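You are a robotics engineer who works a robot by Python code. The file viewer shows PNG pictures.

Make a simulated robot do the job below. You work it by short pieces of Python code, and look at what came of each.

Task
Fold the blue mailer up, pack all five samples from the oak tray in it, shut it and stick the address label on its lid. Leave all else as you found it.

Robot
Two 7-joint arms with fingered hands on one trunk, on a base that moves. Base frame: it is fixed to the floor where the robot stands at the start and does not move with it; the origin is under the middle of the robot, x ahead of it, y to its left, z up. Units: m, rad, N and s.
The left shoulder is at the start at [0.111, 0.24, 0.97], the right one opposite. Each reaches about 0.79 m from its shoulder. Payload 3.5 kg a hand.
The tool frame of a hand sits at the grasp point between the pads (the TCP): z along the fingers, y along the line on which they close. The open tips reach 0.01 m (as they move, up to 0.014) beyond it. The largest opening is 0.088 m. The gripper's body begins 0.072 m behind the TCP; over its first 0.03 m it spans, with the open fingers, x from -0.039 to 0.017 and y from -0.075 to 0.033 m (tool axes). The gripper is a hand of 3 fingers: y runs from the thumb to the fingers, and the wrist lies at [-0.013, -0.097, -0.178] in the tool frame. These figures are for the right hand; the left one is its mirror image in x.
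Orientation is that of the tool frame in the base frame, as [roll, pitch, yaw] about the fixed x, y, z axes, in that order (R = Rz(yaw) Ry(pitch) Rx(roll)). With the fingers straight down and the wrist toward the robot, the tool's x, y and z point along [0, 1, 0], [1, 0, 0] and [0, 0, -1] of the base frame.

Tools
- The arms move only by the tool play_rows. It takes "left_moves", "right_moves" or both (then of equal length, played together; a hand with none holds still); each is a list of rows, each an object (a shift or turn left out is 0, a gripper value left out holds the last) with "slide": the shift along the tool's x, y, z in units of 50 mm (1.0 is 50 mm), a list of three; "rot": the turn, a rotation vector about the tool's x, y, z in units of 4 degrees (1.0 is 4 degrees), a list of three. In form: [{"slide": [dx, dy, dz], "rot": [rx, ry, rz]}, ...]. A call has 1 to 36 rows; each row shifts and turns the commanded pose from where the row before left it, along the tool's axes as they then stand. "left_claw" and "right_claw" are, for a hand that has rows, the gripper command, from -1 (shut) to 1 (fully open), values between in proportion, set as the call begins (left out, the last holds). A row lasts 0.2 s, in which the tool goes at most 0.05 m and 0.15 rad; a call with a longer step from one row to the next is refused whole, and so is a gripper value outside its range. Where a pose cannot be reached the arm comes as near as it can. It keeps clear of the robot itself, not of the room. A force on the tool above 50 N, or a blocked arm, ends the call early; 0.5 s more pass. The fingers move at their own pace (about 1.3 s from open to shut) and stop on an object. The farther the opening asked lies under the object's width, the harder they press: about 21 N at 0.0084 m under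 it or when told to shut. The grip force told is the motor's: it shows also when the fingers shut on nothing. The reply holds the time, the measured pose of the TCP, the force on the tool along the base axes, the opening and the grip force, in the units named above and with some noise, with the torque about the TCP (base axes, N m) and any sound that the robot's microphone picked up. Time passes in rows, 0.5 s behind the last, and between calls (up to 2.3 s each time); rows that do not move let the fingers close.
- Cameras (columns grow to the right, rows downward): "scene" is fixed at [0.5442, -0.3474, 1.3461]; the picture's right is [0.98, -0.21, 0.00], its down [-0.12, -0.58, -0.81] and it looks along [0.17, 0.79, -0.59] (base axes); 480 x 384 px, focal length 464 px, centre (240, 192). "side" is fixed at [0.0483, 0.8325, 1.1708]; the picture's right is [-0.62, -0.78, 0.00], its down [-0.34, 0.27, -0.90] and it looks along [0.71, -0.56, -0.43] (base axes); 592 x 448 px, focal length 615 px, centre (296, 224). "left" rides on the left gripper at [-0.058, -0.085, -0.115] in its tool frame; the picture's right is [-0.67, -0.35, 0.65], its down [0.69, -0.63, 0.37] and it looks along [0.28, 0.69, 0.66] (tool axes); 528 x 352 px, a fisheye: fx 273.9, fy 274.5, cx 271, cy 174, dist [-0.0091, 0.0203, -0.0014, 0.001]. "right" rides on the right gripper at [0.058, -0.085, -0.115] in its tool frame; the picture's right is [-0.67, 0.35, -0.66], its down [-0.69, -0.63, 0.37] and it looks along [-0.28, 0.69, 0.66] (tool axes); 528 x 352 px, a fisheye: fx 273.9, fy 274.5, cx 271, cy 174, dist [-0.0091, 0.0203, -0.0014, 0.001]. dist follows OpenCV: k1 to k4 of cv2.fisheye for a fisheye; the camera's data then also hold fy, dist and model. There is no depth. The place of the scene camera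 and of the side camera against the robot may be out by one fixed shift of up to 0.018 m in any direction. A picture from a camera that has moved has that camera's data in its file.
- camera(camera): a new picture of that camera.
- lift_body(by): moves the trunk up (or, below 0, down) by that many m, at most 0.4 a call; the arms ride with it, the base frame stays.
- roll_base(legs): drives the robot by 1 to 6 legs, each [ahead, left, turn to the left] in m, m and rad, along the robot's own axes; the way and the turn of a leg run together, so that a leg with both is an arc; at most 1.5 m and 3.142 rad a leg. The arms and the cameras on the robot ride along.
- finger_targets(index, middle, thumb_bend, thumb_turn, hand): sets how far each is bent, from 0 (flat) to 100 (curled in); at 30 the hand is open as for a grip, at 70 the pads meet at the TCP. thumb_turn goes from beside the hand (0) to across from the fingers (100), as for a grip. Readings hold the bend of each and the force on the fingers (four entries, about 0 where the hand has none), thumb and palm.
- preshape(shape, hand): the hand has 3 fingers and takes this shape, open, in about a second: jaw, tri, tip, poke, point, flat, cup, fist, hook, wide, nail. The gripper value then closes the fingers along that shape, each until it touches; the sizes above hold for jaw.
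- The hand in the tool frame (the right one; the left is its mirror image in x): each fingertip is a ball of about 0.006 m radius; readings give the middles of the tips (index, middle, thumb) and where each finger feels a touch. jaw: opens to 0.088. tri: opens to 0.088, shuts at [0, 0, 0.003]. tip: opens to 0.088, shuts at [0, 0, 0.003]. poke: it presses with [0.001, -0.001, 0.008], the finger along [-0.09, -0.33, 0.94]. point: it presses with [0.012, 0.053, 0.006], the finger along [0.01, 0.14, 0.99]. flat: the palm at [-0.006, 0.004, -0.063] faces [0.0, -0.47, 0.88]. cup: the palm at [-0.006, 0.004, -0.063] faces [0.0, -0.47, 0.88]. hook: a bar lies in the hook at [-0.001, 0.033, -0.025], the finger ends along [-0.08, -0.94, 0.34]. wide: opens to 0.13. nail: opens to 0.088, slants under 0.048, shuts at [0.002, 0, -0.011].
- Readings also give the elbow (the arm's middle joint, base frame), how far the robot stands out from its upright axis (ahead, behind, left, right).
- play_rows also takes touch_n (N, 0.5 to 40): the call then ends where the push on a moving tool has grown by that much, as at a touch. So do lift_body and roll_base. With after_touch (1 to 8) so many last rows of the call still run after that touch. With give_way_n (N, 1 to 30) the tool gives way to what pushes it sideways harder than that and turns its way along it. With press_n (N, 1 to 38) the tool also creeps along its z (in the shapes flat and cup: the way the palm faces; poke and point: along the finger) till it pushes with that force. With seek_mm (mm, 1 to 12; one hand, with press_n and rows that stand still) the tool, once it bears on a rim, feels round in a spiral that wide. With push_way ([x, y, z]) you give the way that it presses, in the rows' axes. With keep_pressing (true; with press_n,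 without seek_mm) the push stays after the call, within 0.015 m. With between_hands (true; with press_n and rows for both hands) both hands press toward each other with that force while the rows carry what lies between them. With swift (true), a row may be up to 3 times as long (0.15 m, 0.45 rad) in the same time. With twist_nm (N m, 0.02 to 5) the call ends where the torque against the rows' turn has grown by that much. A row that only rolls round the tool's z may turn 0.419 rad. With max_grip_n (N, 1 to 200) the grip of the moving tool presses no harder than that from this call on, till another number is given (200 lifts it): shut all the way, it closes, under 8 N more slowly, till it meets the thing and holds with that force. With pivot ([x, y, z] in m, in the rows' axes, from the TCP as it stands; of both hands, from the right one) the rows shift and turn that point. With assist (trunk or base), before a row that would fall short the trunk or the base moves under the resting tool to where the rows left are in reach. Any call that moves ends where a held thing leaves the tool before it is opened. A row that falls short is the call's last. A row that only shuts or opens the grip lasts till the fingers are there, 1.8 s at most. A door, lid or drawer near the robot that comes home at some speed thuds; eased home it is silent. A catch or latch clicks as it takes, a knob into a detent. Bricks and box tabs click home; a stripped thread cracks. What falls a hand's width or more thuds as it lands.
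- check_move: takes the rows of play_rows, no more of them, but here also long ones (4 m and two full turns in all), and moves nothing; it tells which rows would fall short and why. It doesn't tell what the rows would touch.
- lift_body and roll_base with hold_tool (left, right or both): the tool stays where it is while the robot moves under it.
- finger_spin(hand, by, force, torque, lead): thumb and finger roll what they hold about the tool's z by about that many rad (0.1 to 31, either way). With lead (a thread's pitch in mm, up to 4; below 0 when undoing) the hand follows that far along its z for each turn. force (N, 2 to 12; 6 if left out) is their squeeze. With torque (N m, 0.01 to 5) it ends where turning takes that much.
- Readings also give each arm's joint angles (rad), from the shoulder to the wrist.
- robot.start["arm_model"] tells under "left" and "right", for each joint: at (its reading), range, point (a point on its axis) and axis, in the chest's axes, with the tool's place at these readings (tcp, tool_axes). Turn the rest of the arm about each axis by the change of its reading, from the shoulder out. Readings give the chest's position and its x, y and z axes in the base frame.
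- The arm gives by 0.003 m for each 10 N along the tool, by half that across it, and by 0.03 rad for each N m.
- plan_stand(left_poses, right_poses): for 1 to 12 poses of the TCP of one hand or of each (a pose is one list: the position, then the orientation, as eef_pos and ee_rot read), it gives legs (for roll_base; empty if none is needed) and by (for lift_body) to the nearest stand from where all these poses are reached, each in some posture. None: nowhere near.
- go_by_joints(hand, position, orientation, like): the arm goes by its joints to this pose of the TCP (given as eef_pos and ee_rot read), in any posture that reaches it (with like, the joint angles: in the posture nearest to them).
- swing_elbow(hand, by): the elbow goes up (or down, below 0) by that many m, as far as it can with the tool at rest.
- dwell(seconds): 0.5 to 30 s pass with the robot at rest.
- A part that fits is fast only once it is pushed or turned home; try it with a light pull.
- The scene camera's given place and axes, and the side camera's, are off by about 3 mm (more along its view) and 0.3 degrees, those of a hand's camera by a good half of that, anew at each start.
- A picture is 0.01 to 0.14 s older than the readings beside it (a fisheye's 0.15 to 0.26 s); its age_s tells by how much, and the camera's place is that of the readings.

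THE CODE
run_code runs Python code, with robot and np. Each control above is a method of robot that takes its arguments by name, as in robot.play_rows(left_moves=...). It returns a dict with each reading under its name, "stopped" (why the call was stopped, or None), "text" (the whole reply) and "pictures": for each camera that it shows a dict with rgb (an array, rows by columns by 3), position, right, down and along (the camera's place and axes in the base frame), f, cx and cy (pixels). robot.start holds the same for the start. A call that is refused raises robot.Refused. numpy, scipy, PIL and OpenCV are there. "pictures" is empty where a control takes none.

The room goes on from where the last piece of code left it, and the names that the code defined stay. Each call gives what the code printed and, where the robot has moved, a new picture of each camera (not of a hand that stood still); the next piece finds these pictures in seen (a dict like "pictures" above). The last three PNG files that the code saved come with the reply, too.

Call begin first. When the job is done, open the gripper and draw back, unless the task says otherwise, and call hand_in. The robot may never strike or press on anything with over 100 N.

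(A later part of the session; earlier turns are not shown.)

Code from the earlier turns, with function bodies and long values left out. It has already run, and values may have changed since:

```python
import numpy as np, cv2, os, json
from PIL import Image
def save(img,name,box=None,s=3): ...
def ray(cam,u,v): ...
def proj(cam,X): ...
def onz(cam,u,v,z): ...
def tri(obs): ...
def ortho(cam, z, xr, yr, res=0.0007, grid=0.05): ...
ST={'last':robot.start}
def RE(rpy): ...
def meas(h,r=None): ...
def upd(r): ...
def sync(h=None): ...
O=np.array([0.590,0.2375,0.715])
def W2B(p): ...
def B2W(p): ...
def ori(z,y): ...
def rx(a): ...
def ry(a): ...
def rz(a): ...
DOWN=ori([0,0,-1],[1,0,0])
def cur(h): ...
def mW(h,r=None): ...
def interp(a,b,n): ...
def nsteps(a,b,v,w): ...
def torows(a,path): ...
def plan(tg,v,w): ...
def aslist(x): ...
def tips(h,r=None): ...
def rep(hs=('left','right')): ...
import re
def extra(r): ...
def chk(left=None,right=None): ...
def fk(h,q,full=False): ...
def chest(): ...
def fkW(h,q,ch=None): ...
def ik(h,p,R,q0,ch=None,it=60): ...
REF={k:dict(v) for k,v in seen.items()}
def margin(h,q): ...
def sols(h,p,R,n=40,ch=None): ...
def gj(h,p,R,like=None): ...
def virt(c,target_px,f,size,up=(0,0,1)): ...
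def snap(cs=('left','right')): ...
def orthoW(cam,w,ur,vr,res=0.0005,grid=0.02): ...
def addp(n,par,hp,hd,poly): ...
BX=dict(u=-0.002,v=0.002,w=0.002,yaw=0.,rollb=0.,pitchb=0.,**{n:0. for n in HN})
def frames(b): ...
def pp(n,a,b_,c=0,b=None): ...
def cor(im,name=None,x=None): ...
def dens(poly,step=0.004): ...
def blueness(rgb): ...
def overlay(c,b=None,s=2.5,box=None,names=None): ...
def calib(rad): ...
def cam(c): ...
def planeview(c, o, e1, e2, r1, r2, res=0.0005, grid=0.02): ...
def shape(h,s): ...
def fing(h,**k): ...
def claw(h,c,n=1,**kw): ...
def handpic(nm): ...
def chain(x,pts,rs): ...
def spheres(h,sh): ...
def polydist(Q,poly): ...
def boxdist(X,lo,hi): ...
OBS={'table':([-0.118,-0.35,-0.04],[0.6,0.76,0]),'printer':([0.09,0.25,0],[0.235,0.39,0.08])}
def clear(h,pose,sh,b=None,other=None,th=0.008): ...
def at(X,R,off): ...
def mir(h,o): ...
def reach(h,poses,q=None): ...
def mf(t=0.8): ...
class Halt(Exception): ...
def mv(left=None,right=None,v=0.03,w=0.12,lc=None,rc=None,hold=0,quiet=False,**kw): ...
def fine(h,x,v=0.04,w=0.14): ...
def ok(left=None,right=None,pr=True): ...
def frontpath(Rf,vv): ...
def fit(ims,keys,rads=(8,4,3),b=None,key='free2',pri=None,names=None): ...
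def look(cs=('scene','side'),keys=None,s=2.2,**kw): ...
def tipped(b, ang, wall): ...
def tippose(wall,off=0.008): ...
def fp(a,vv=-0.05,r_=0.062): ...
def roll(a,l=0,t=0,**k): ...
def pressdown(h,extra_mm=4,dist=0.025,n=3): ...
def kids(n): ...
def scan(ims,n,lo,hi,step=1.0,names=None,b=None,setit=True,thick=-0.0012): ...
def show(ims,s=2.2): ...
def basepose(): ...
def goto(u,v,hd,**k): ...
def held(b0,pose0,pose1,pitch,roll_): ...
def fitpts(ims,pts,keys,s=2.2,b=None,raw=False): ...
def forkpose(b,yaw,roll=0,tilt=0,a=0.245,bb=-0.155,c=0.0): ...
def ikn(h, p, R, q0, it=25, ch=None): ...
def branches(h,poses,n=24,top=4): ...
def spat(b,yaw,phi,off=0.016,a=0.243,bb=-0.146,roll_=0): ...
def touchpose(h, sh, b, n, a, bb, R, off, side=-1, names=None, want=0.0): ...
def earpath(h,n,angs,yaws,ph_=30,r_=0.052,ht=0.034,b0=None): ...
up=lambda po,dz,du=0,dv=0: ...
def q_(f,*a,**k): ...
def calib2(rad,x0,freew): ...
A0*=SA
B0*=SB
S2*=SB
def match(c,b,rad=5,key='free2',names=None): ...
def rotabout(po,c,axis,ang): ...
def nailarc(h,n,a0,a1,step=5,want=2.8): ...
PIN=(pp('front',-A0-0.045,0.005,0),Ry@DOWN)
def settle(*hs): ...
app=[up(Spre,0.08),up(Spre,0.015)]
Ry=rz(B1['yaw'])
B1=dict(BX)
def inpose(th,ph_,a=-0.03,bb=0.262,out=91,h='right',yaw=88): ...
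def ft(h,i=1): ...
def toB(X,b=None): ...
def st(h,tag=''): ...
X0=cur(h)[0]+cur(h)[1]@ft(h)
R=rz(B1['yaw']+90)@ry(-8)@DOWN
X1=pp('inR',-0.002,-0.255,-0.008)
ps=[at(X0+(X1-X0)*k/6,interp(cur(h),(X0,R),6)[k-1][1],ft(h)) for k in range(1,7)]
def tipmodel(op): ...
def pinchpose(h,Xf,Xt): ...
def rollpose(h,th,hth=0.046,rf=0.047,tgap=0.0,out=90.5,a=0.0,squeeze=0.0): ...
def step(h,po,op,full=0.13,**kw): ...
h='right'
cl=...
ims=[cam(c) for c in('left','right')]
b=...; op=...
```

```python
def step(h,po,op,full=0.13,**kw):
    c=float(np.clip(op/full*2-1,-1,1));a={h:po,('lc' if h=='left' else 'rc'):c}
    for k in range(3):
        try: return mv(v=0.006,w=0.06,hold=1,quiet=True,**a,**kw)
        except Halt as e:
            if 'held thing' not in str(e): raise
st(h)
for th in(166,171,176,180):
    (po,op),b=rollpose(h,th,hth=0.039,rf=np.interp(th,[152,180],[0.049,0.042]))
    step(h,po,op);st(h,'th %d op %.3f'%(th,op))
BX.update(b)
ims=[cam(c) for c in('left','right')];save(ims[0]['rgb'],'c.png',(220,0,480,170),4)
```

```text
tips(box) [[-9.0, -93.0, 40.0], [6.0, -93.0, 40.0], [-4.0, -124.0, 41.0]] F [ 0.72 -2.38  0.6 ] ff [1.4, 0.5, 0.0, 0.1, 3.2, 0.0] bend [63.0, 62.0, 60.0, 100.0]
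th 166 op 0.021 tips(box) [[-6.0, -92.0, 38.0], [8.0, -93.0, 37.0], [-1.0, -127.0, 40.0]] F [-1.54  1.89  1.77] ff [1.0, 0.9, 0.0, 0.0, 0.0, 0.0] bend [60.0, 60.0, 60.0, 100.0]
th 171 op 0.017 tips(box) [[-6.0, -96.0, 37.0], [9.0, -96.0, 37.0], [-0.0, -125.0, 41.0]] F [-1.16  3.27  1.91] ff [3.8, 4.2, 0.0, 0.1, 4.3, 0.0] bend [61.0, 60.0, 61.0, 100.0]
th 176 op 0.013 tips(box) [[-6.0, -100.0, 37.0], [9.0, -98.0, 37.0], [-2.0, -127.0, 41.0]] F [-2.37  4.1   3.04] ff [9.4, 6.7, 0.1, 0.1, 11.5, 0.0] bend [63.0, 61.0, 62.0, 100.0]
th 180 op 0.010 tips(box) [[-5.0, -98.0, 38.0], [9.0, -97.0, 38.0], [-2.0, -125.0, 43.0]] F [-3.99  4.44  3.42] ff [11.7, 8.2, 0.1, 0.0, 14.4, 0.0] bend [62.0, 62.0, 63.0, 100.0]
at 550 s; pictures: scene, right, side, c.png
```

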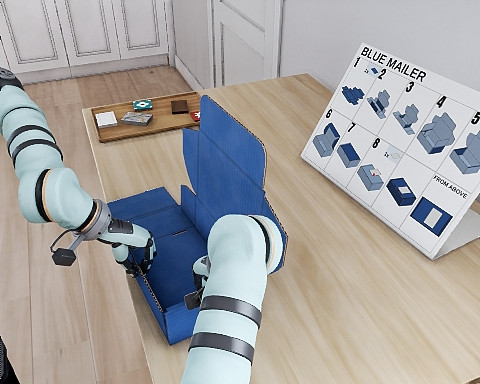

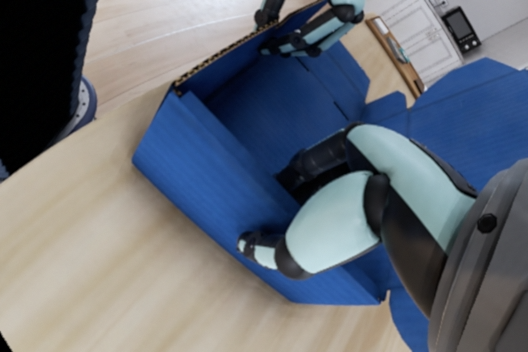

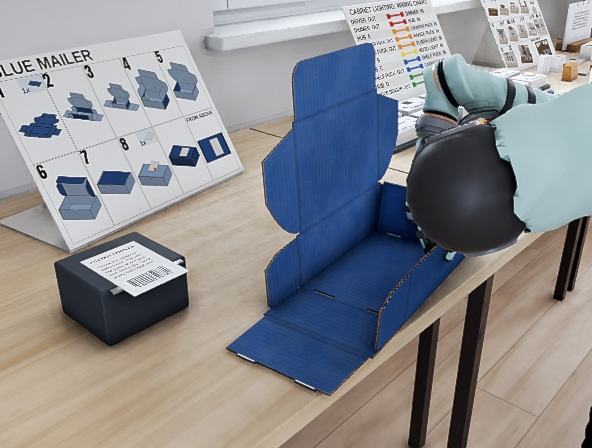

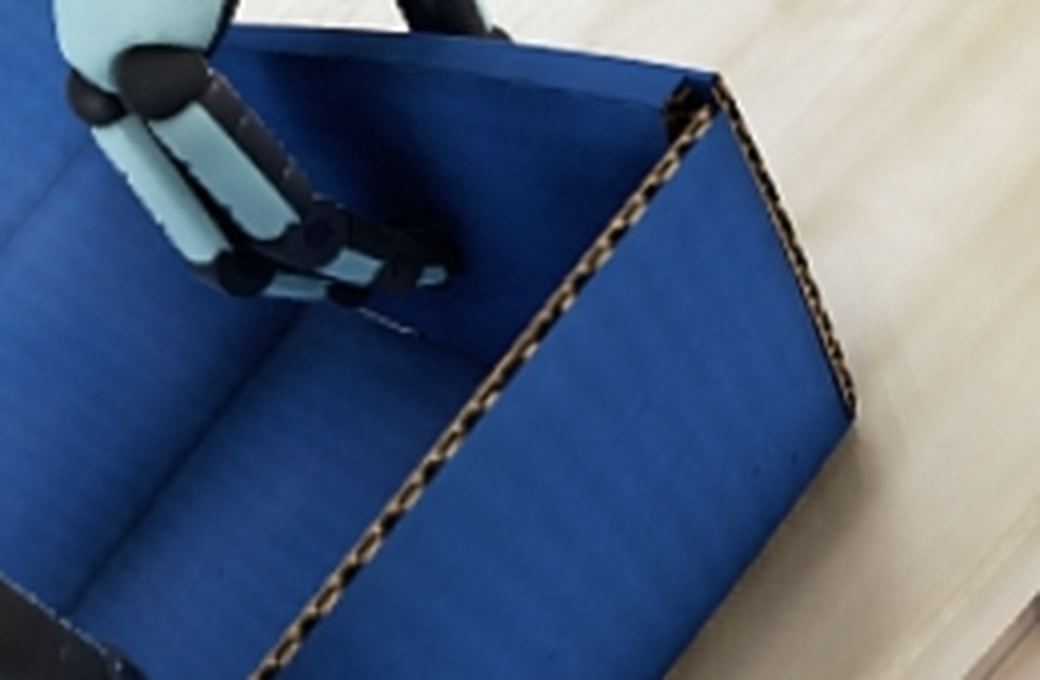

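```python
ims=[cam(c) for c in('left','right','side','scene')]
print(ST['last']['text'])
save(ims[0]['rgb'],'a.png',(270,5,440,110),7)
g=np.clip((ims[2]['rgb']/255.)**0.6*255,0,255).astype(np.uint8);save(g,'b.png',(350,170,430,260),9)
save(ims[1]['rgb'],'c.png',(130,60,260,190),6)
```

```text
t: 549.8
left_eef_pos: [0.4926, 0.2148, 0.7702]
left_ee_rot: [3.139, -0.004, 1.721]
left_ft_force: [2.5, -3.4, 1.9]
left_mean force: [3.02, -3.06, 1.48]
left_wrist_torque: [-0.02, -0.03, 0.06]
left_grip_width: 0.0001
left_gripper_force: 20.2
left_shape: jaw
left_bend: [70.0, 71.0, 70.0, 100.0]
left_finger forces: [14.0, 6.2, 0.0, 0.0, 18.3, 0.1]
left_fingertips: [[-0.0043, 0.0051, 0.0027], [0.0096, 0.0044, 0.0032], [-0.0007, -0.0052, 0.003]]
left_touch: [[-0.0035, 0.002, 0.003], [0.0101, -0.0001, 0.003], [0.0017, -0.0018, 0.0021]]
left_joint angles: [1.262, 0.611, -1.47, 2.079, 0.927, -1.663, 2.025]
left_elbow: [0.287, 0.4707, 0.997]
right_eef_pos: [0.6029, 0.1247, 0.7642]
right_ee_rot: [-3.052, 0.006, -2.836]
right_ft_force: [-4.3, 2.4, 2.6]
right_mean force: [-4.64, 3.76, 3.42]
right_wrist_torque: [0.15, 0.06, 0.06]
right_grip_width: 0.0184
right_gripper_force: 19.5
right_shape: wide
right_bend: [62.0, 62.0, 63.0, 100.0]
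right_finger forces: [11.7, 8.2, 0.1, 0.0, 14.4, 0.0]
right_fingertips: [[0.0036, 0.0152, 0.0026], [-0.0102, 0.0157, 0.0031], [0.0008, -0.0124, 0.0005]]
right_touch: [[0.0041, 0.0119, 0.0044], [-0.0099, 0.0132, 0.006], [0.0013, -0.0082, 0.0012]]
right_joint angles: [0.628, 0.564, -0.4, 1.772, 1.621, -1.766, -0.145]
right_elbow: [0.5008, -0.1947, 0.8783]
trunk travel left (down, up): [-0.189, 0.266]
robot x, y, heading: [0.1229, 0.0193, 0.488]
stands out: [0.518, 0.259, 0.384, 0.445]
chest position: [0.1511, 0.0345, 1.11]
chest axes: [[0.8676, 0.4602, -0.1882], [-0.4686, 0.8834, 0.0002], [0.1664, 0.088, 0.9821]]
at 550 s; pictures: a.png, b.png, c.png
```

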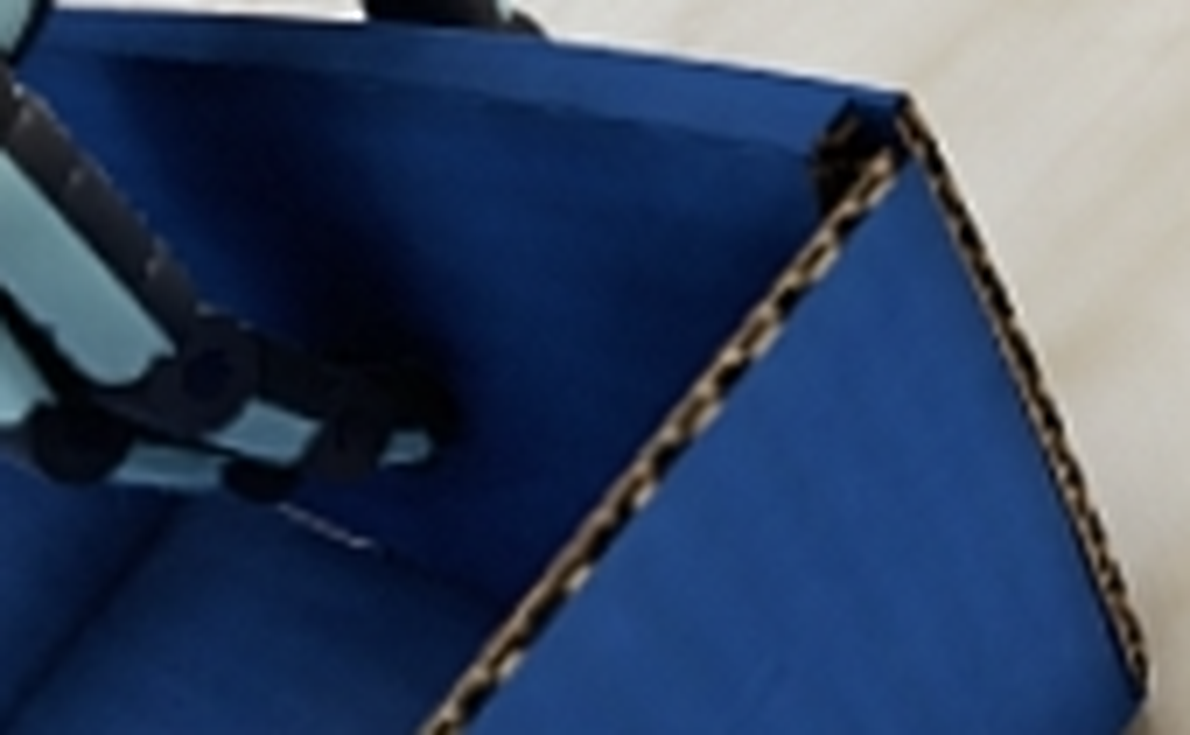

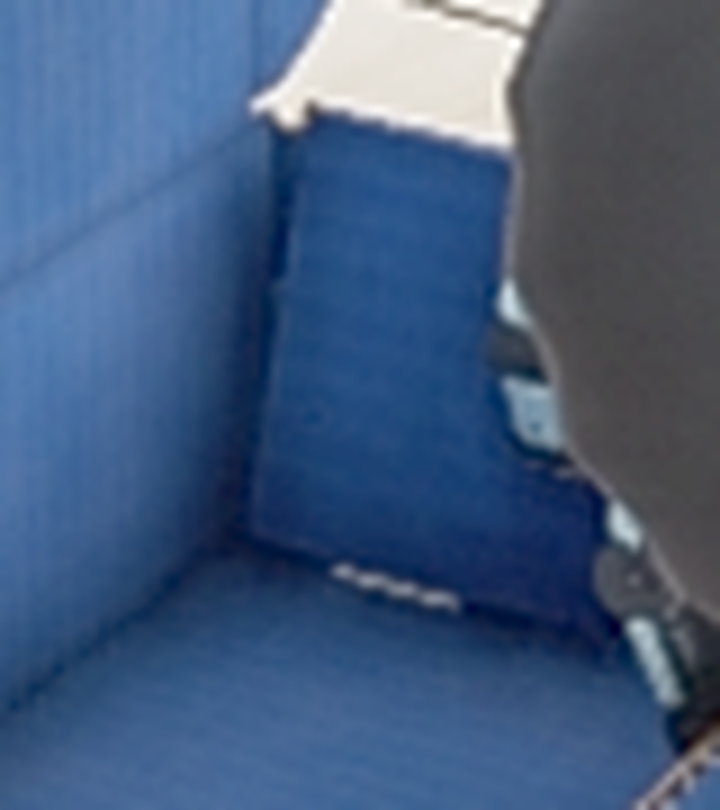

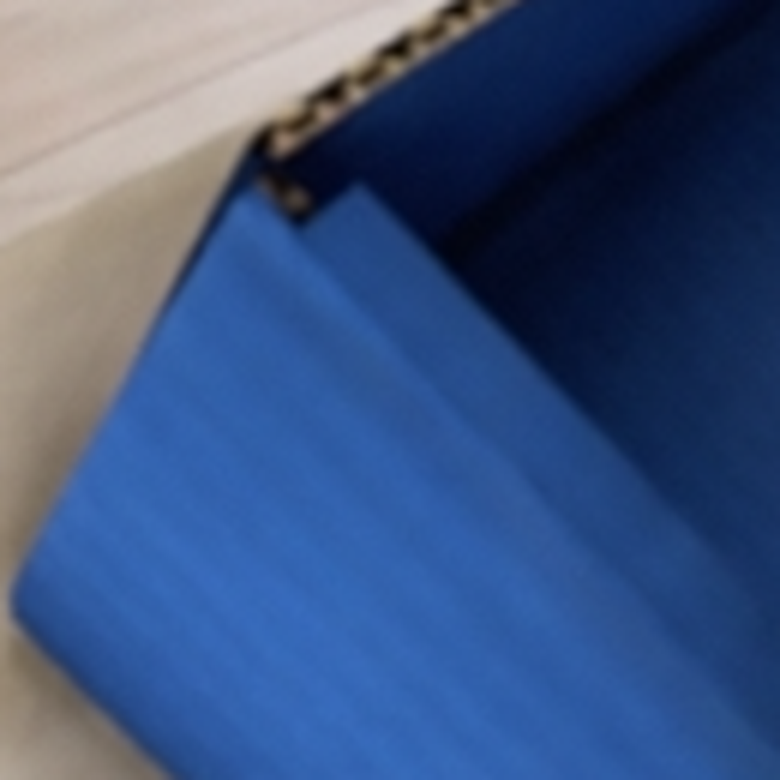

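```python
def pxW(c,u,v,w): return B2W(onz(c,u,v,O[2]+w))
print(toB(pxW(ims[0],310,76.9,0.004)),toB(pxW(ims[0],322.9,82.9,0.004)),toB(pxW(ims[2],350+335/9,170+572/9,0.004)),toB(pxW(ims[2],350+458/9,170+604/9,0.004)))
p,R=cur(h);Rb=frames(BX)['base'][0]
r=step(h,(p+Rb@[0.001,0.002,0.002],R),0.0);st(h);print(r['right_grip_width'],r['right_gripper_force'])
r=step(h,(p+Rb@[0.001,0.002,0.004],R),0.0);st(h);print(r['right_grip_width'],r['right_gripper_force'])
```

```text
[ 0.0562 -0.0961  0.002 ] [ 0.0334 -0.0958  0.002 ] [ 0.0523 -0.0967  0.002 ] [ 0.0286 -0.0974  0.002 ]
 tips(box) [[-5.0, -100.0, 37.0], [8.0, -100.0, 37.0], [1.0, -126.0, 41.0]] F [-2.67  2.05 -0.6 ] ff [10.6, 5.8, 0.0, 0.1, 14.3, 0.1] bend [64.0, 63.0, 63.0, 100.0]
0.0183 21.0
 tips(box) [[-4.0, -101.0, 40.0], [10.0, -100.0, 40.0], [1.0, -126.0, 44.0]] F [-1.92  2.61 -1.2 ] ff [10.3, 5.6, 0.1, 0.0, 13.5, 0.0] bend [65.0, 63.0, 63.0, 100.0]
0.0182 21.1
at 552 s; pictures: scene, side
```

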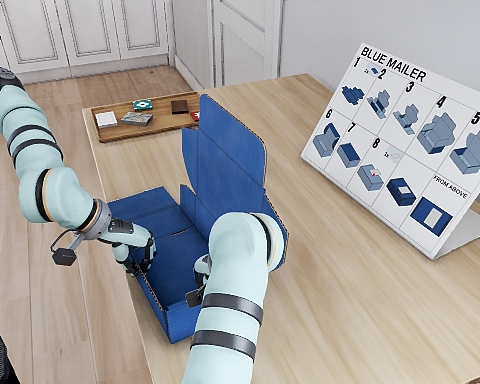

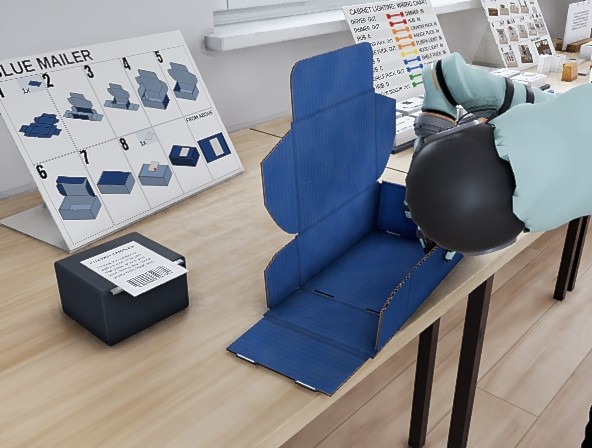

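```python
def triW(obs):
    X,e=tri(obs);return B2W(X),e
Lc,Rc=ims[0],ims[1]
for nm,l,r_ in[('sp outer',(850,103),(300,228)),('sp inner',(812,160),(360,183)),('outer top corner',(903,95),(250,165))]:
    X,e=triW([(Lc,270+l[0]/7,5+l[1]/7),(Rc,130+r_[0]/6,60+r_[1]/6)]);print(nm,toB(X)*1000,e)
Lc=cam('left');g=np.clip((Lc['rgb']/255.)**0.55*255,0,255).astype(np.uint8);save(g,'a.png',(290,5,440,110),8)
Rc=cam('right');g=np.clip((Rc['rgb']/255.)**0.55*255,0,255).astype(np.uint8);save(g,'b.png',(120,50,420,330),3.5)
```

```text
sp outer [ -75.3144 -120.5943   79.8932] [0.0005, 0.0005]
sp inner [ -75.4265 -114.2261   79.6749] [0.0002, 0.0002]
outer top corner [ -80.562  -121.1738   81.2304] [0.0003, 0.0003]
at 552 s; pictures: a.png, b.png
```

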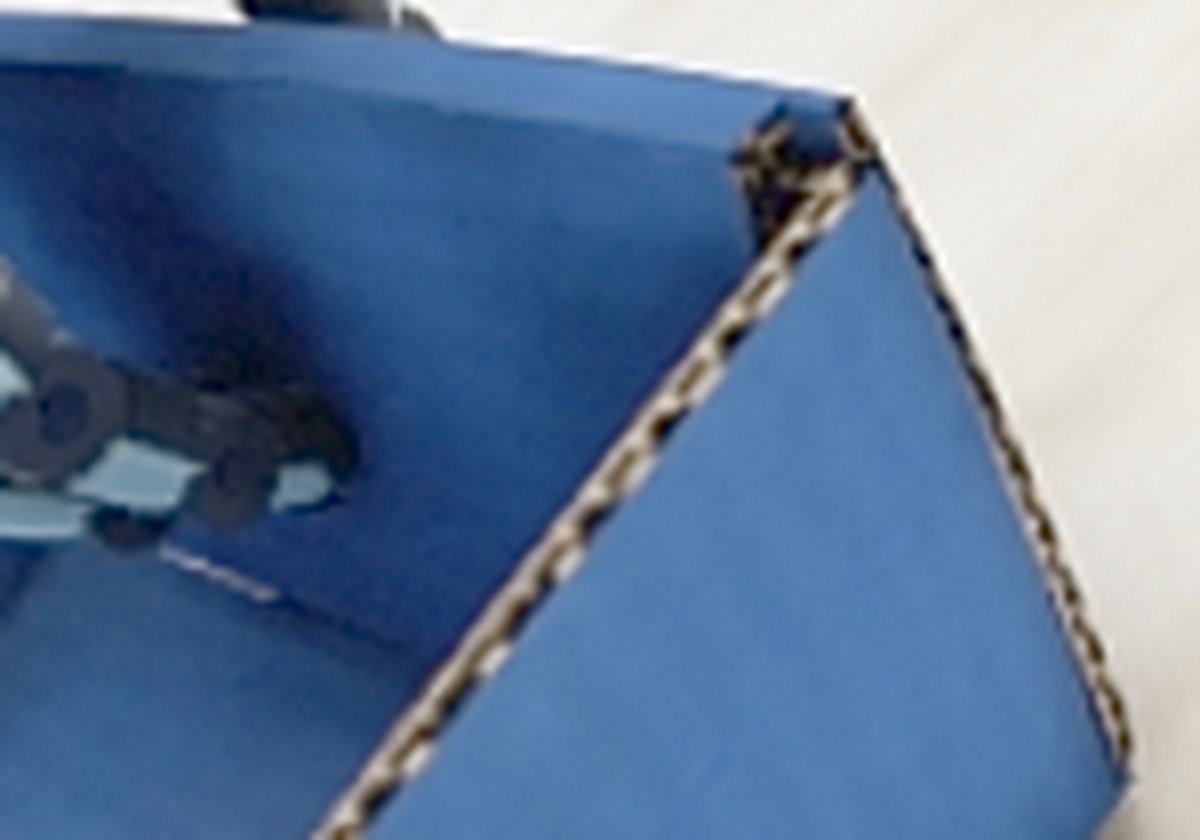

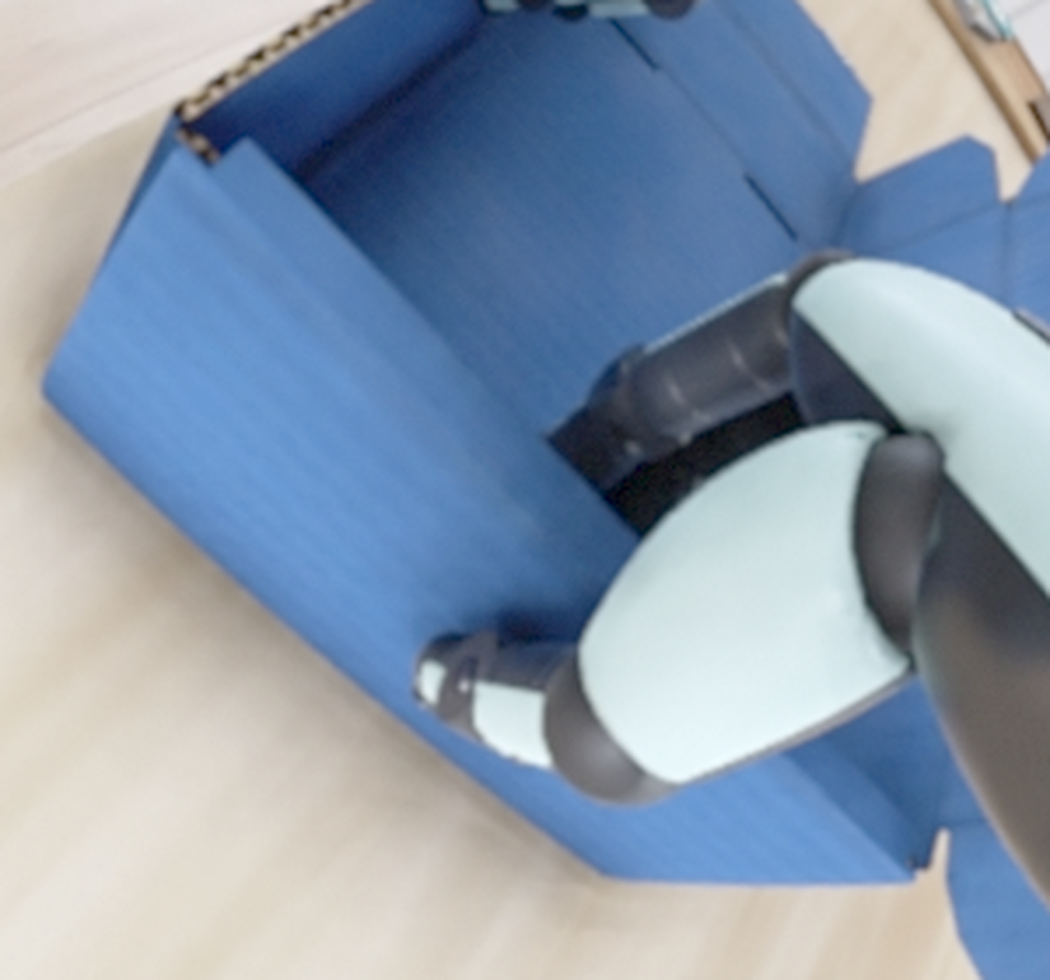

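```python
p,R=cur(h)
r=step(h,(p+Rb@[0,0.001,-0.002],R),0.026);st(h)
Xf=pp('base',0,-0.0905,0.0235);Xt=pp('base',0,-0.128,0.029);po,op=pinchpose(h,Xf,Xt);print(op,clear(h,po,-0.45,dict(BX,spR=90,inR=75,outR=90),th=0.006))
mv(right=po,v=0.002,w=0.02,touch_n=5,quiet=True);st(h)
p,R=cur(h)
r=step(h,(p+Rb@[0,-0.003,0],R),0.0);st(h);print(r['right_grip_width'],r['right_gripper_force'])
r=claw(h,-1,3);st(h);print(r['right_grip_width'],r['right_gripper_force'])
```

```text
tips(box) [[-5.0, -96.0, 39.0], [9.0, -95.0, 39.0], [1.0, -134.0, 43.0]] F [-0.01  0.12 -0.22] ff [0.0, 0.1, 0.0, 0.0, 0.0, 0.1] bend [59.0, 58.0, 59.0, 100.0]
0.026101187316494454 {'feR': ('thumb', -0.4), 'beR': ('thumb', 3.5), 'outR': ('thumb', -7.9), 'spR': ('thumb', -7.5), 'inR': ('index', -1.1)}
 tips(box) [[-4.0, -90.0, 23.0], [9.0, -91.0, 22.0], [1.0, -129.0, 29.0]] F [-0.2   0.52  0.57] ff [0.6, 0.2, 0.0, 0.0, 0.1, 0.0] bend [58.0, 58.0, 58.0, 100.0]
 tips(box) [[-4.0, -104.0, 28.0], [9.0, -104.0, 27.0], [-0.0, -121.0, 31.0]] F [ 2.4  -3.38  0.04] ff [7.4, 4.0, 0.0, 0.1, 14.7, 0.0] bend [70.0, 68.0, 65.0, 100.0]
0.019 20.7
 tips(box) [[-6.0, -105.0, 27.0], [10.0, -105.0, 26.0], [-0.0, -121.0, 31.0]] F [ 1.36 -2.82  0.  ] ff [8.8, 5.7, 0.0, 0.1, 17.5, 0.0] bend [69.0, 68.0, 66.0, 100.0]
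0.009 20.8
at 559 s; pictures: scene, right, side
```

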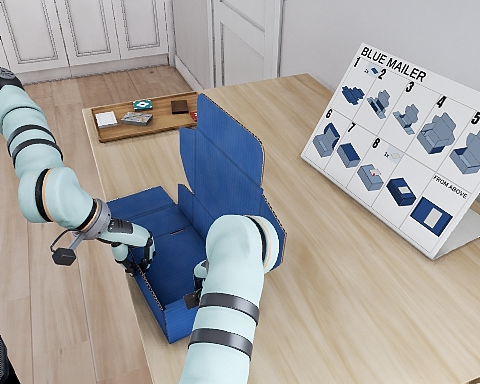

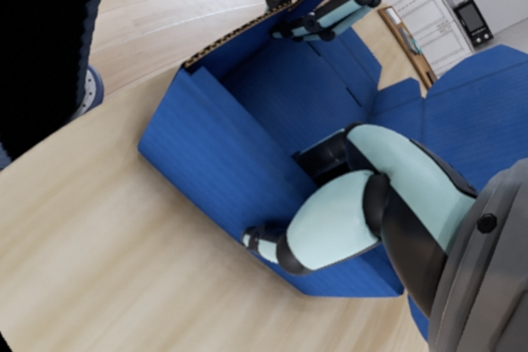

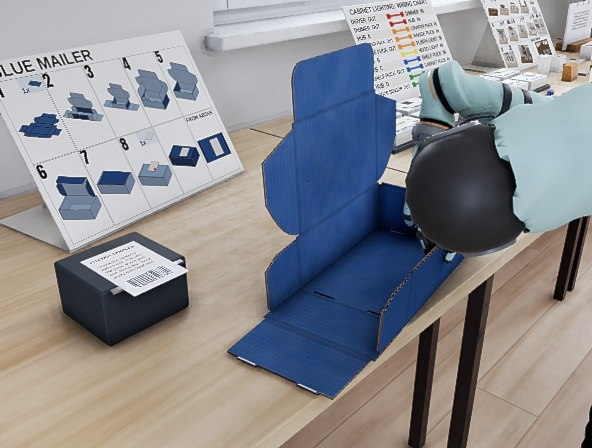

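```python
print(extra(ST['last']),[k for k in ST['last'] if k not in robot.start])
def upd(r):
    m=dict(ST['last']); m.update(r); ST['last']=m
    for l in r['text'].split('\n'):
        if re.search('sound|click|thud|crack|heard|micro',l): print('  SOUND:',l)
    return r
p,R=cur(h)
r=step(h,(p+Rb@[0,0.002,0],R),0.05);st(h)
p,R=cur(h);mv(right=[(p+[0,0,0.075],R),(p+[-0.02,-0.03,0.11],R)],v=0.012,quiet=True)
BX.update(outR=90,spR=90,inR=90,feR=90,beR=90,back=88)
ims=[cam(c) for c in('scene','side','left','right')]
fit(ims[:2],['u','v','yaw','back'],rads=(6,3),names=['inL','outL','tuck','wingL','lid']);scan(ims[:2],'front',75,100,thick=0,names=['front','feL'])
gam=lambda c,g=0.6:np.clip((c['rgb']/255.)**g*255,0,255).astype(np.uint8)
save(gam(ims[2]),'a.png',(240,0,440,110),5);save(gam(ims[1]),'b.png',(330,170,430,270),7);Image.fromarray(overlay(ims[3],s=2)).save('c.png')
```

```text
[] ["left joints allow a turn about the tool's z of", "right joints allow a turn about the tool's z of", 'left_mean force', 'right_mean force', 'stopped in row 13 (left hand)', 'left_touch', 'stopped in row 7 (left hand)', 'right hand out of reach, approached as far as the arm can', 'right_touch', 'stopped in row 5 (left hand)', 'stopped in row 3 (left hand)', 'stopped in row 2 (left hand)', 'stopped in row 11 (left hand)', 'stopped in row 6 (left hand)', 'stopped in row 8 (left hand)', 'stopped in row 5 (right hand)', 'stopped in row 4 (left hand)', 'stopped in row 2 (right hand)']
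  SOUND: heard: click, click
  >> ['heard: click, click']
 tips(box) [[-3.0, -80.0, 23.0], [11.0, -79.0, 23.0], [1.0, -142.0, 33.0]] F [0.2  0.13 0.1 ] ff [0.0, 0.1, 0.0, 0.1, 0.1, 0.1] bend [47.0, 47.0, 50.0, 100.0]
{'u': -0.02, 'v': -0.0002, 'yaw': 9.1, 'back': 86.6} med res 0.43 {'tuck': 144, 'lid': 6, 'outL': 6, 'inL': 116, 'wingL': 87}
front best 88.0 per view [('scene', 86.0, 844, 249), ('side', 88.0, 1248, 195)]
at 563 s; pictures: scene, right, side, a.png, b.png, c.png
```

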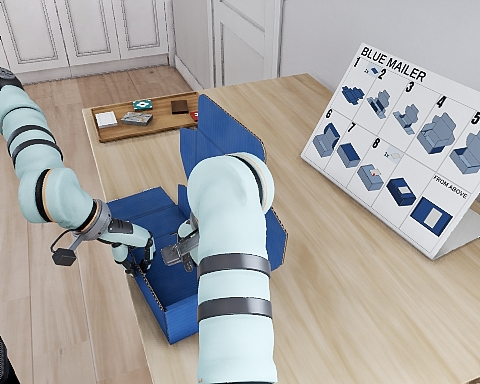

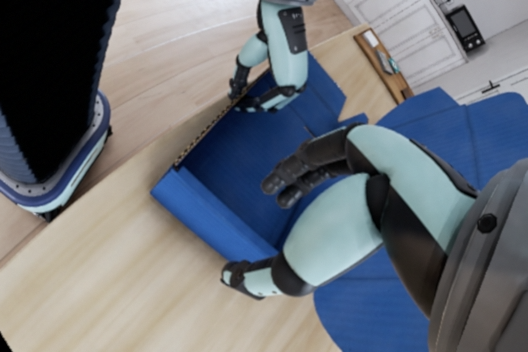

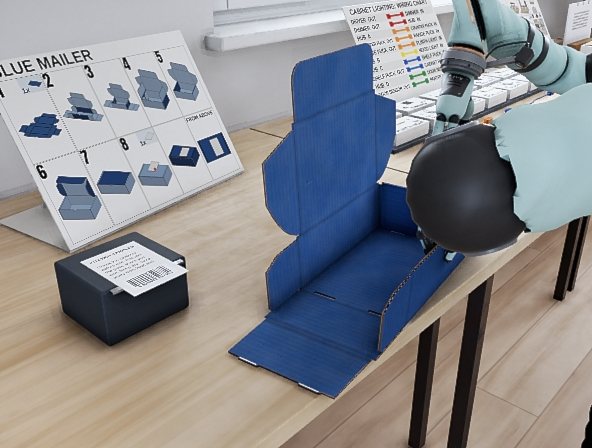

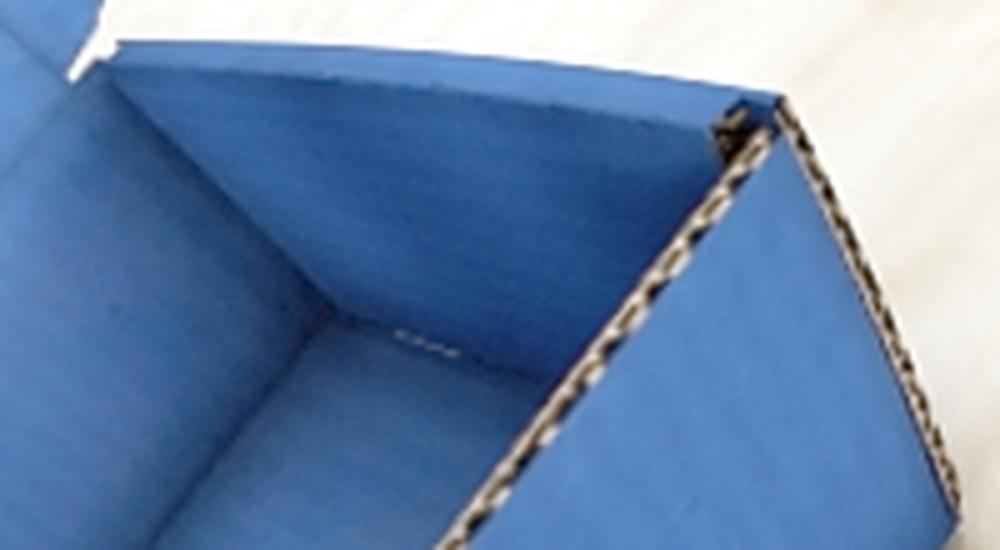

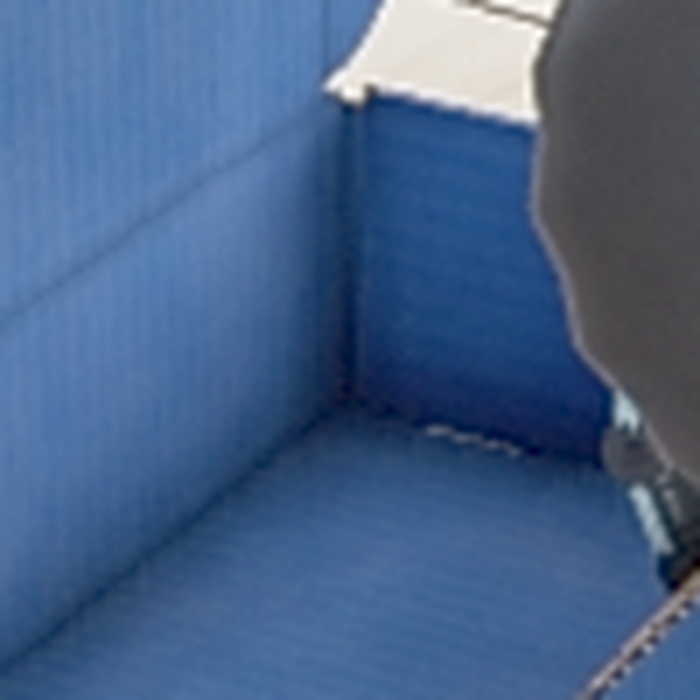

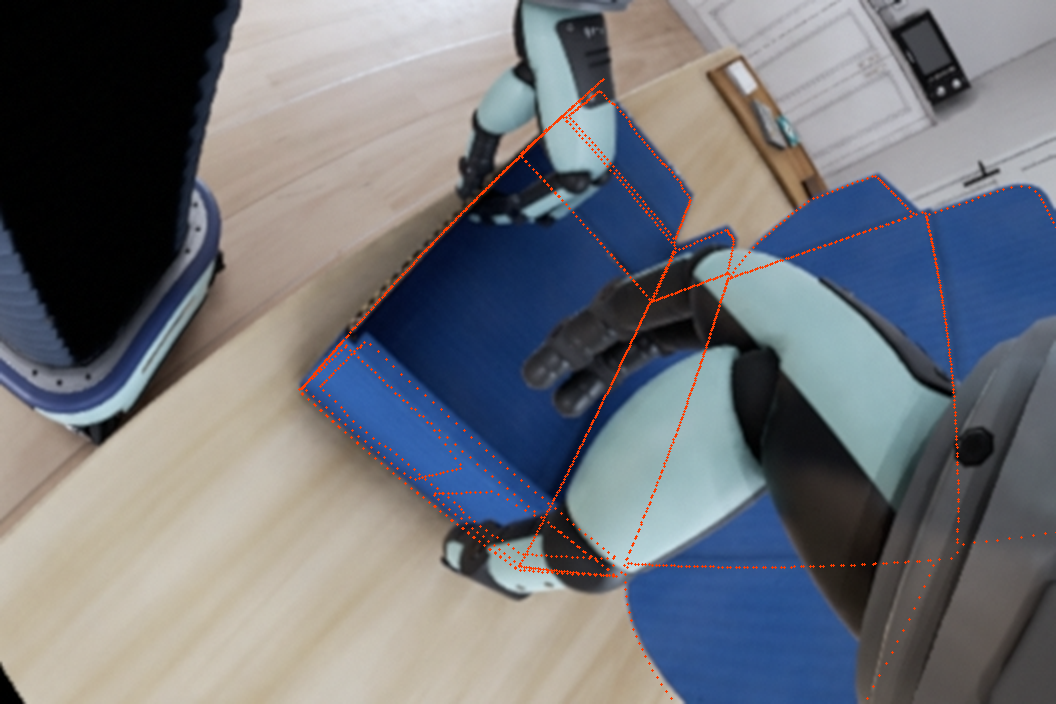

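```python
Sx=cor(REF['scene'],'scene');Dx=cor(REF['side'],'side')
print('printer',pxW(Sx,630/3,550/3,0),pxW(Sx,761/3,527/3,0),pxW(Dx,110,346,0),pxW(Dx,188,307,0),pxW(Dx,62,312,0))
print('label',triW([(Sx,577/3,464/3),(Dx,188,271)]),triW([(Sx,547/3,416/3),(Dx,134,296)]),triW([(Sx,721/3,437/3),(Dx,132,241)]),triW([(Sx,686/3,391/3),(Dx,81,262)]))
shape('right','jaw');claw('right',-0.1,4);settle('right')
Rb=frames(BX)['base'][0];GR=(pp('base',0,-0.1167,0.052),Rb@rz(90)@DOWN)
mv(right=[up(GR,0.06),GR],v=0.012,quiet=True);claw('right',-1,5,max_grip_n=15);rep()
def carry(b0,u,v,yaw,lift=0.006,hs=('left','right'),n=6,v_=0.008):
    c=np.array([b0['u'],b0['v'],0]);P0={h:cur(h) for h in hs};out={h:[up(P0[h],lift)] for h in hs}
    for k in range(1,n+1):
        Q=rz((yaw-b0['yaw'])*k/n);t=np.array([u-b0['u'],v-b0['v'],0])*k/n
        for h in hs: out[h].append((c+t+Q@(P0[h][0]-c)+[0,0,lift],Q@P0[h][1]))
    for h in hs: out[h].append(up(out[h][-1],-lift))
    assert ok(**out);mv(v=v_,w=0.03,**out);b0.update(u=u,v=v,yaw=yaw)
sync('left');carry(BX,-0.018,-0.115,0)
ims=look(cs=('scene','side'),keys=['u','v','yaw','back'],rads=(10,6,3),names=['inL','outL','tuck','wingL','wingR','lid'])
```

```text
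printer [0.115  0.2627 0.    ] [0.2215 0.255  0.    ] [0.1183 0.3722 0.    ] [0.1167 0.2574 0.    ] [0.2267 0.3744 0.    ]
label (array([0.0818, 0.2781, 0.0764]), [0.0002, 0.0002]) (array([0.0802, 0.3545, 0.0772]), [0.0001, 0.0001]) (array([0.197 , 0.2781, 0.0758]), [0.0009, 0.0009]) (array([0.1953, 0.3531, 0.0766]), [0.0002, 0.0002])
  l p [-0.0989 -0.0085  0.05  ] err [0.9 0.6 1. ] rot err 0.1 F [ 0.4 -1.3  0.4] w 0.0001 gf 19.4 ff [12.4, 6.0, 0.0, 0.0, 18.5, 0.1]
  r p [ 0.0003 -0.1168  0.0533] err [ 1.8 -1.3 -0.7] rot err 0.3 F [-0.1  0.2 -0.3] w 0.0055 gf 14.7 ff [10.6, 3.1, 0.0, 0.0, 12.9, 0.0]
  l p [-0.0975 -0.111   0.0517] err [-0.3 -0.3  1.7] rot err 0.2 F [-0.5  0.1  0.9] w 0.0001 gf 19.9 ff [12.2, 5.5, 0.0, 0.0, 18.8, 0.0]
  r p [-0.0161 -0.2342  0.0549] err [ 1.9 -2.5  0.9] rot err 0.2 F [ 0.4 -0.5 -0.4] w 0.0051 gf 15.5 ff [10.2, 2.9, 0.1, 0.1, 13.5, 0.1]
{'u': -0.0188, 'v': -0.1168, 'yaw': -1.3, 'back': 86.4} med res 0.50 {'tuck': 145, 'lid': 9, 'outL': 8, 'inL': 125, 'wingR': 43, 'wingL': 66}
at 577 s; pictures: scene, right, left, side, a.png, b.png
```

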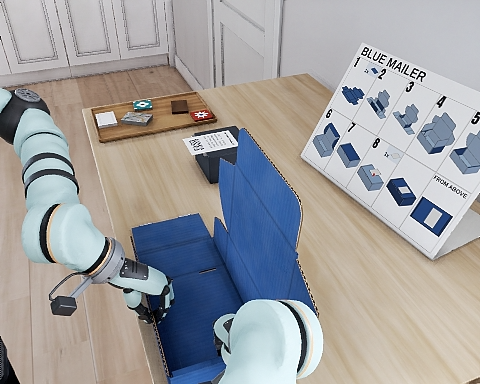

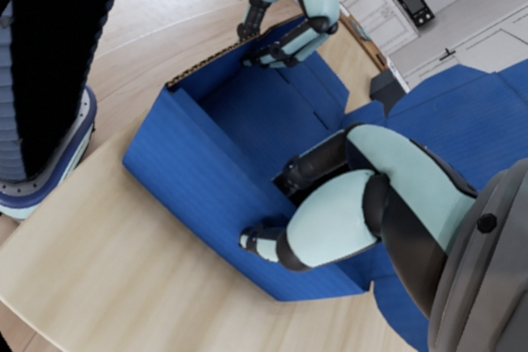

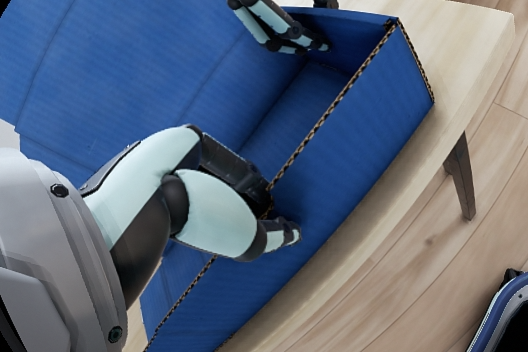

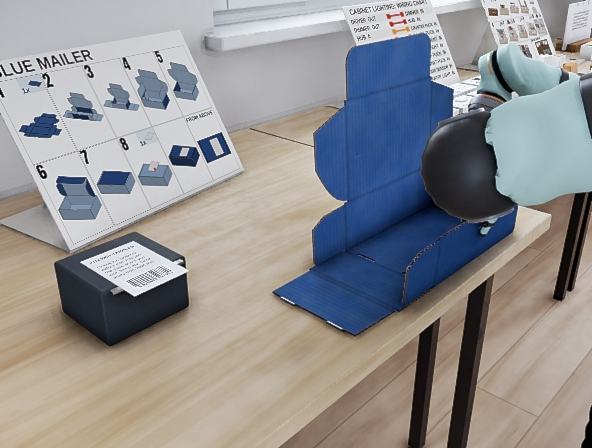

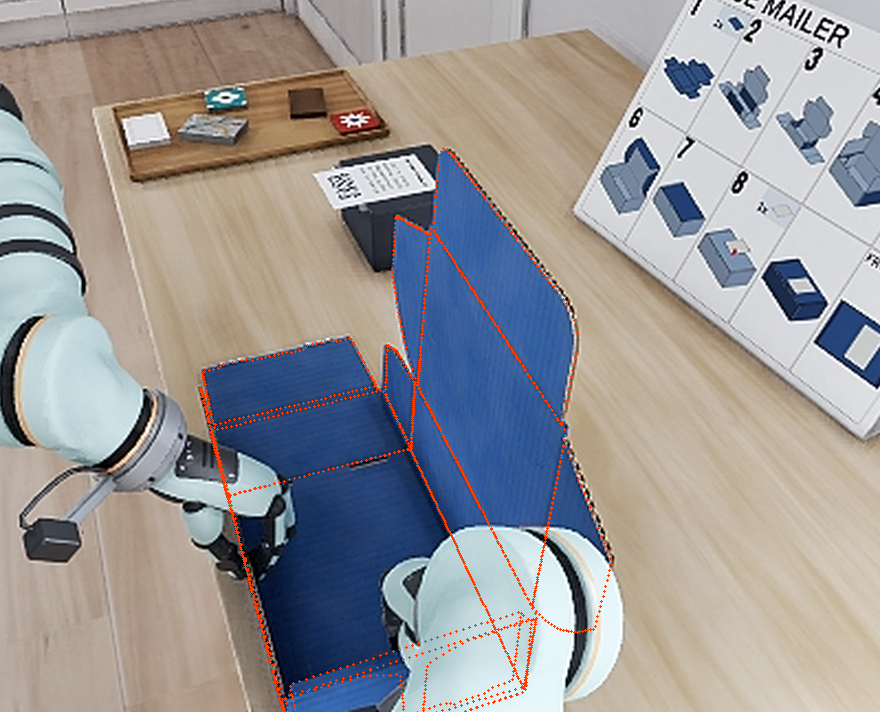

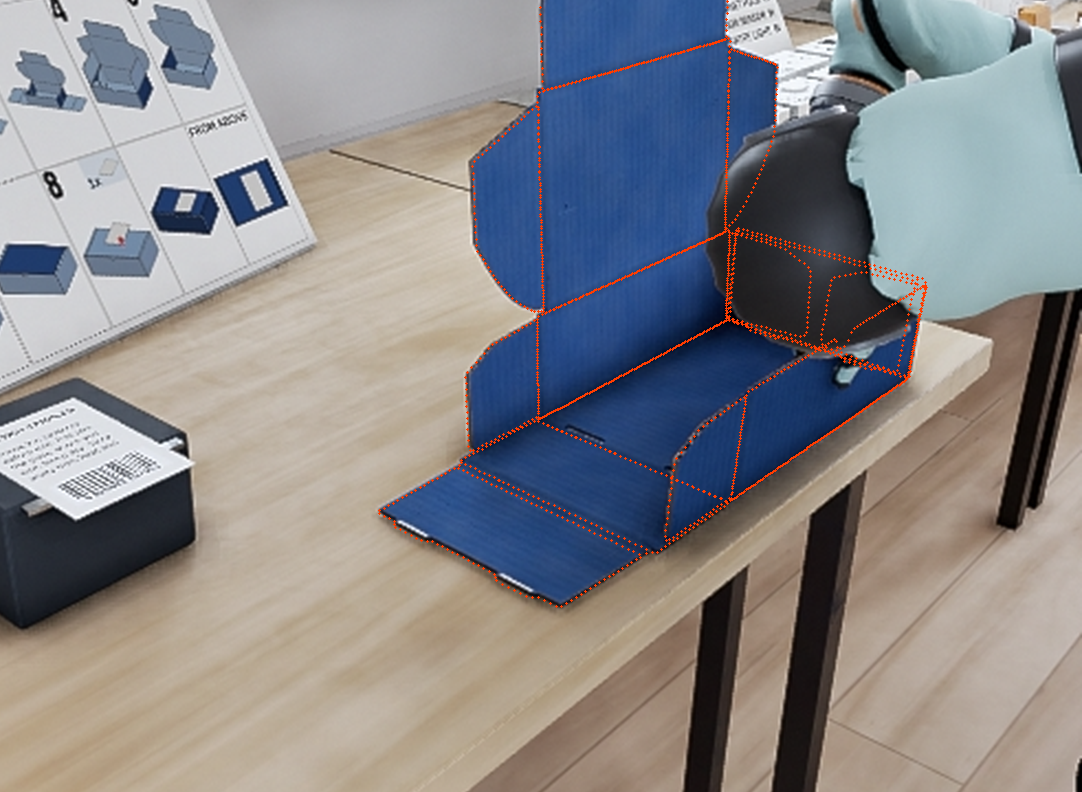

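```python
OBS['printer']=([0.112,0.252,0],[0.23,0.377,0.077]);OBS['label']=([0.078,0.275,0.07],[0.2,0.357,0.08])
mv(left=cur('left'),right=cur('right'),lc=-0.3,rc=-0.3,hold=4,quiet=True)
mv(left=[up(cur('left'),0.07),(np.array([-0.15,0.05,0.18]),DOWN)],right=[up(cur('right'),0.07),(np.array([-0.1,-0.3,0.18]),rz(40)@DOWN)],v=0.02,quiet=True)
shape('left','point')
goto(-0.495,0.0,-17)
print(cur('left')[0],cur('right')[0]);settle()
ims=[cam(c) for c in('scene','side')];fit(ims,['u','v','yaw','back'],rads=(6,3),names=['inL','outL','tuck','wingL','wingR','lid']);scan(ims,'front',75,100,thick=0,names=['front','feL'])
B1=dict(BX);Ry=rz(B1['yaw'])
PIN=(pp('front',-A0-0.045,-0.005,0),Ry@DOWN)
app=[(np.array([-0.12,-0.25,0.17]),rz(10)@DOWN),up(PIN,0.07)]
print([clear('right',po,-0.2,th=0.03) for po in interp(cur('right'),app[0],4)])
assert ok(right=app+[PIN])
mv(right=app,rc=-0.1,quiet=True);settle('right');mv(right=PIN,v=0.012,quiet=True)
claw('right',-1,6,max_grip_n=20);rep(['right']);pressdown('right',3,n=3.5)
```

```text
>> ['right hand out of reach, approached as far as the arm can: row 12 (row 12: joint 4 at its end (1 is at the shoulder); short by 0.011 m and 0.087 rad)']
  l p [-0.1458  0.0334  0.1725] err [  4.2 -16.6  -7.5] rot err 1.0 F [-0.7  0.4 -0.6] w 0.032 gf 0.0 ff [0.0, 0.0, 0.0, 0.0, 0.0, 0.0]
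  r p [-0.0812 -0.2897  0.1696] err [ 18.8  10.3 -10.4] rot err 10.0 F [-0.7  0.  -0.5] w 0.0303 gf 0.0 ff [0.0, 0.0, 0.0, 0.0, 0.1, 0.0]
Traceback (most recent call last):
  File "code78", line 4, in <module>
    mv(left=[up(cur('left'),0.07),(np.array([-0.15,0.05,0.18]),DOWN)],right=[up(cur('right'),0.07),(np.array([-0.1,-0.3,0.18]),rz(40)@DOWN)],v=0.02,quiet=True)
    ~~^^^^^^^^^^^^^^^^^^^^^^^^^^^^^^^^^^^^^^^^^^^^^^^^^^^^^^^^^^^^^^^^^^^^^^^^^^^^^^^^^^^^^^^^^^^^^^^^^^^^^^^^^^^^^^^^^^^^^^^^^^^^^^^^^^^^^^^^^^^^^^^^^^^^^^^^^
  File "code19", line 26, in mv
    raise Halt('out of reach')
Halt: out of reach
at 584 s; pictures: scene, right, left, side
```

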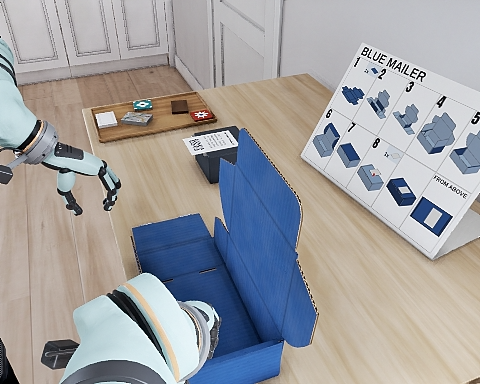

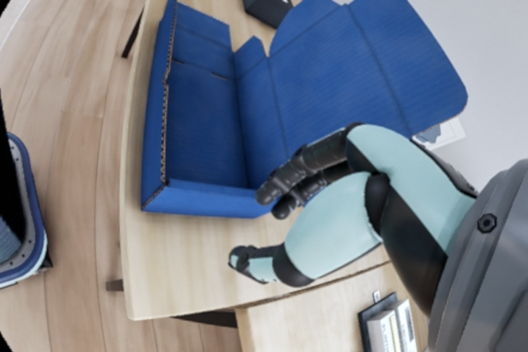

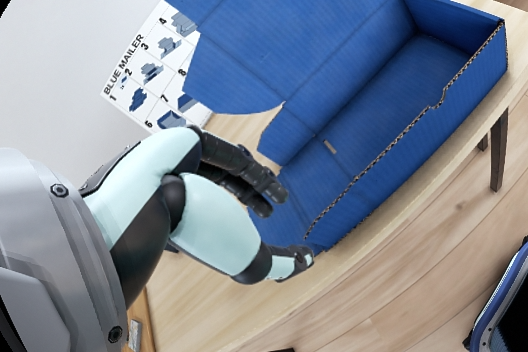

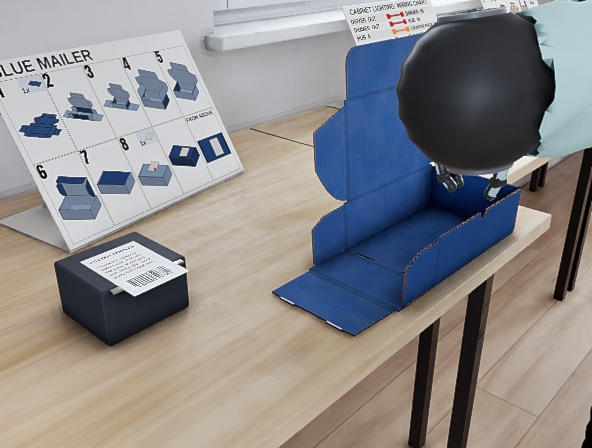

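```python
shape('left','point')
goto(-0.495,0.0,-17)
print(cur('left')[0],cur('right')[0]);settle()
mv(left=(np.array([-0.1,0.16,0.16]),rz(-60)@ry(-15)@DOWN),quiet=True)
ims=[cam(c) for c in('scene','side')];fit(ims,['u','v','yaw','back'],rads=(6,3),names=['inL','outL','tuck','wingL','wingR','lid']);scan(ims,'front',75,100,thick=0,names=['front','feL'])
B1=dict(BX);Ry=rz(B1['yaw'])
PIN=(pp('front',-A0-0.045,-0.005,0),Ry@DOWN)
app=[(np.array([-0.13,-0.2,0.15]),DOWN),up(PIN,0.07)]
assert ok(right=app+[PIN])
mv(right=app,rc=-0.1,quiet=True);settle('right');mv(right=PIN,v=0.012,quiet=True)
claw('right',-1,6,max_grip_n=20);rep(['right']);pressdown('right',3,n=3.5)
```

```text
base at [-0.4965  0.0023] heading -15.5 None []
[-0.1097 -0.0515  0.1734] [-0.2402 -0.3541  0.17  ]
  >> ['left hand out of reach, approached as far as the arm can: row 2 (row 2: joint 4 at its end (1 is at the shoulder); short by 0.023 m and 0.052 rad)']
  l p [-0.1073 -0.0217  0.1694] err [  -7.3 -181.7    9.4] rot err 24.5 F [-0.2  0.3 -0.4] w 0.0002 gf 0.1 ff [0.0, 0.1, 0.0, 0.0, 0.0, 0.0]
Traceback (most recent call last):
  File "code79", line 5, in <module>
    mv(left=(np.array([-0.1,0.16,0.16]),rz(-60)@ry(-15)@DOWN),quiet=True)
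    ~~^^^^^^^^^^^^^^^^^^^^^^^^^^^^^^^^^^^^^^^^^^^^^^^^^^^^^^^^^^^^^^^^^^^
  File "code19", line 26, in mv
    raise Halt('out of reach')
Halt: out of reach
at 590 s; pictures: scene, right, left, side
```

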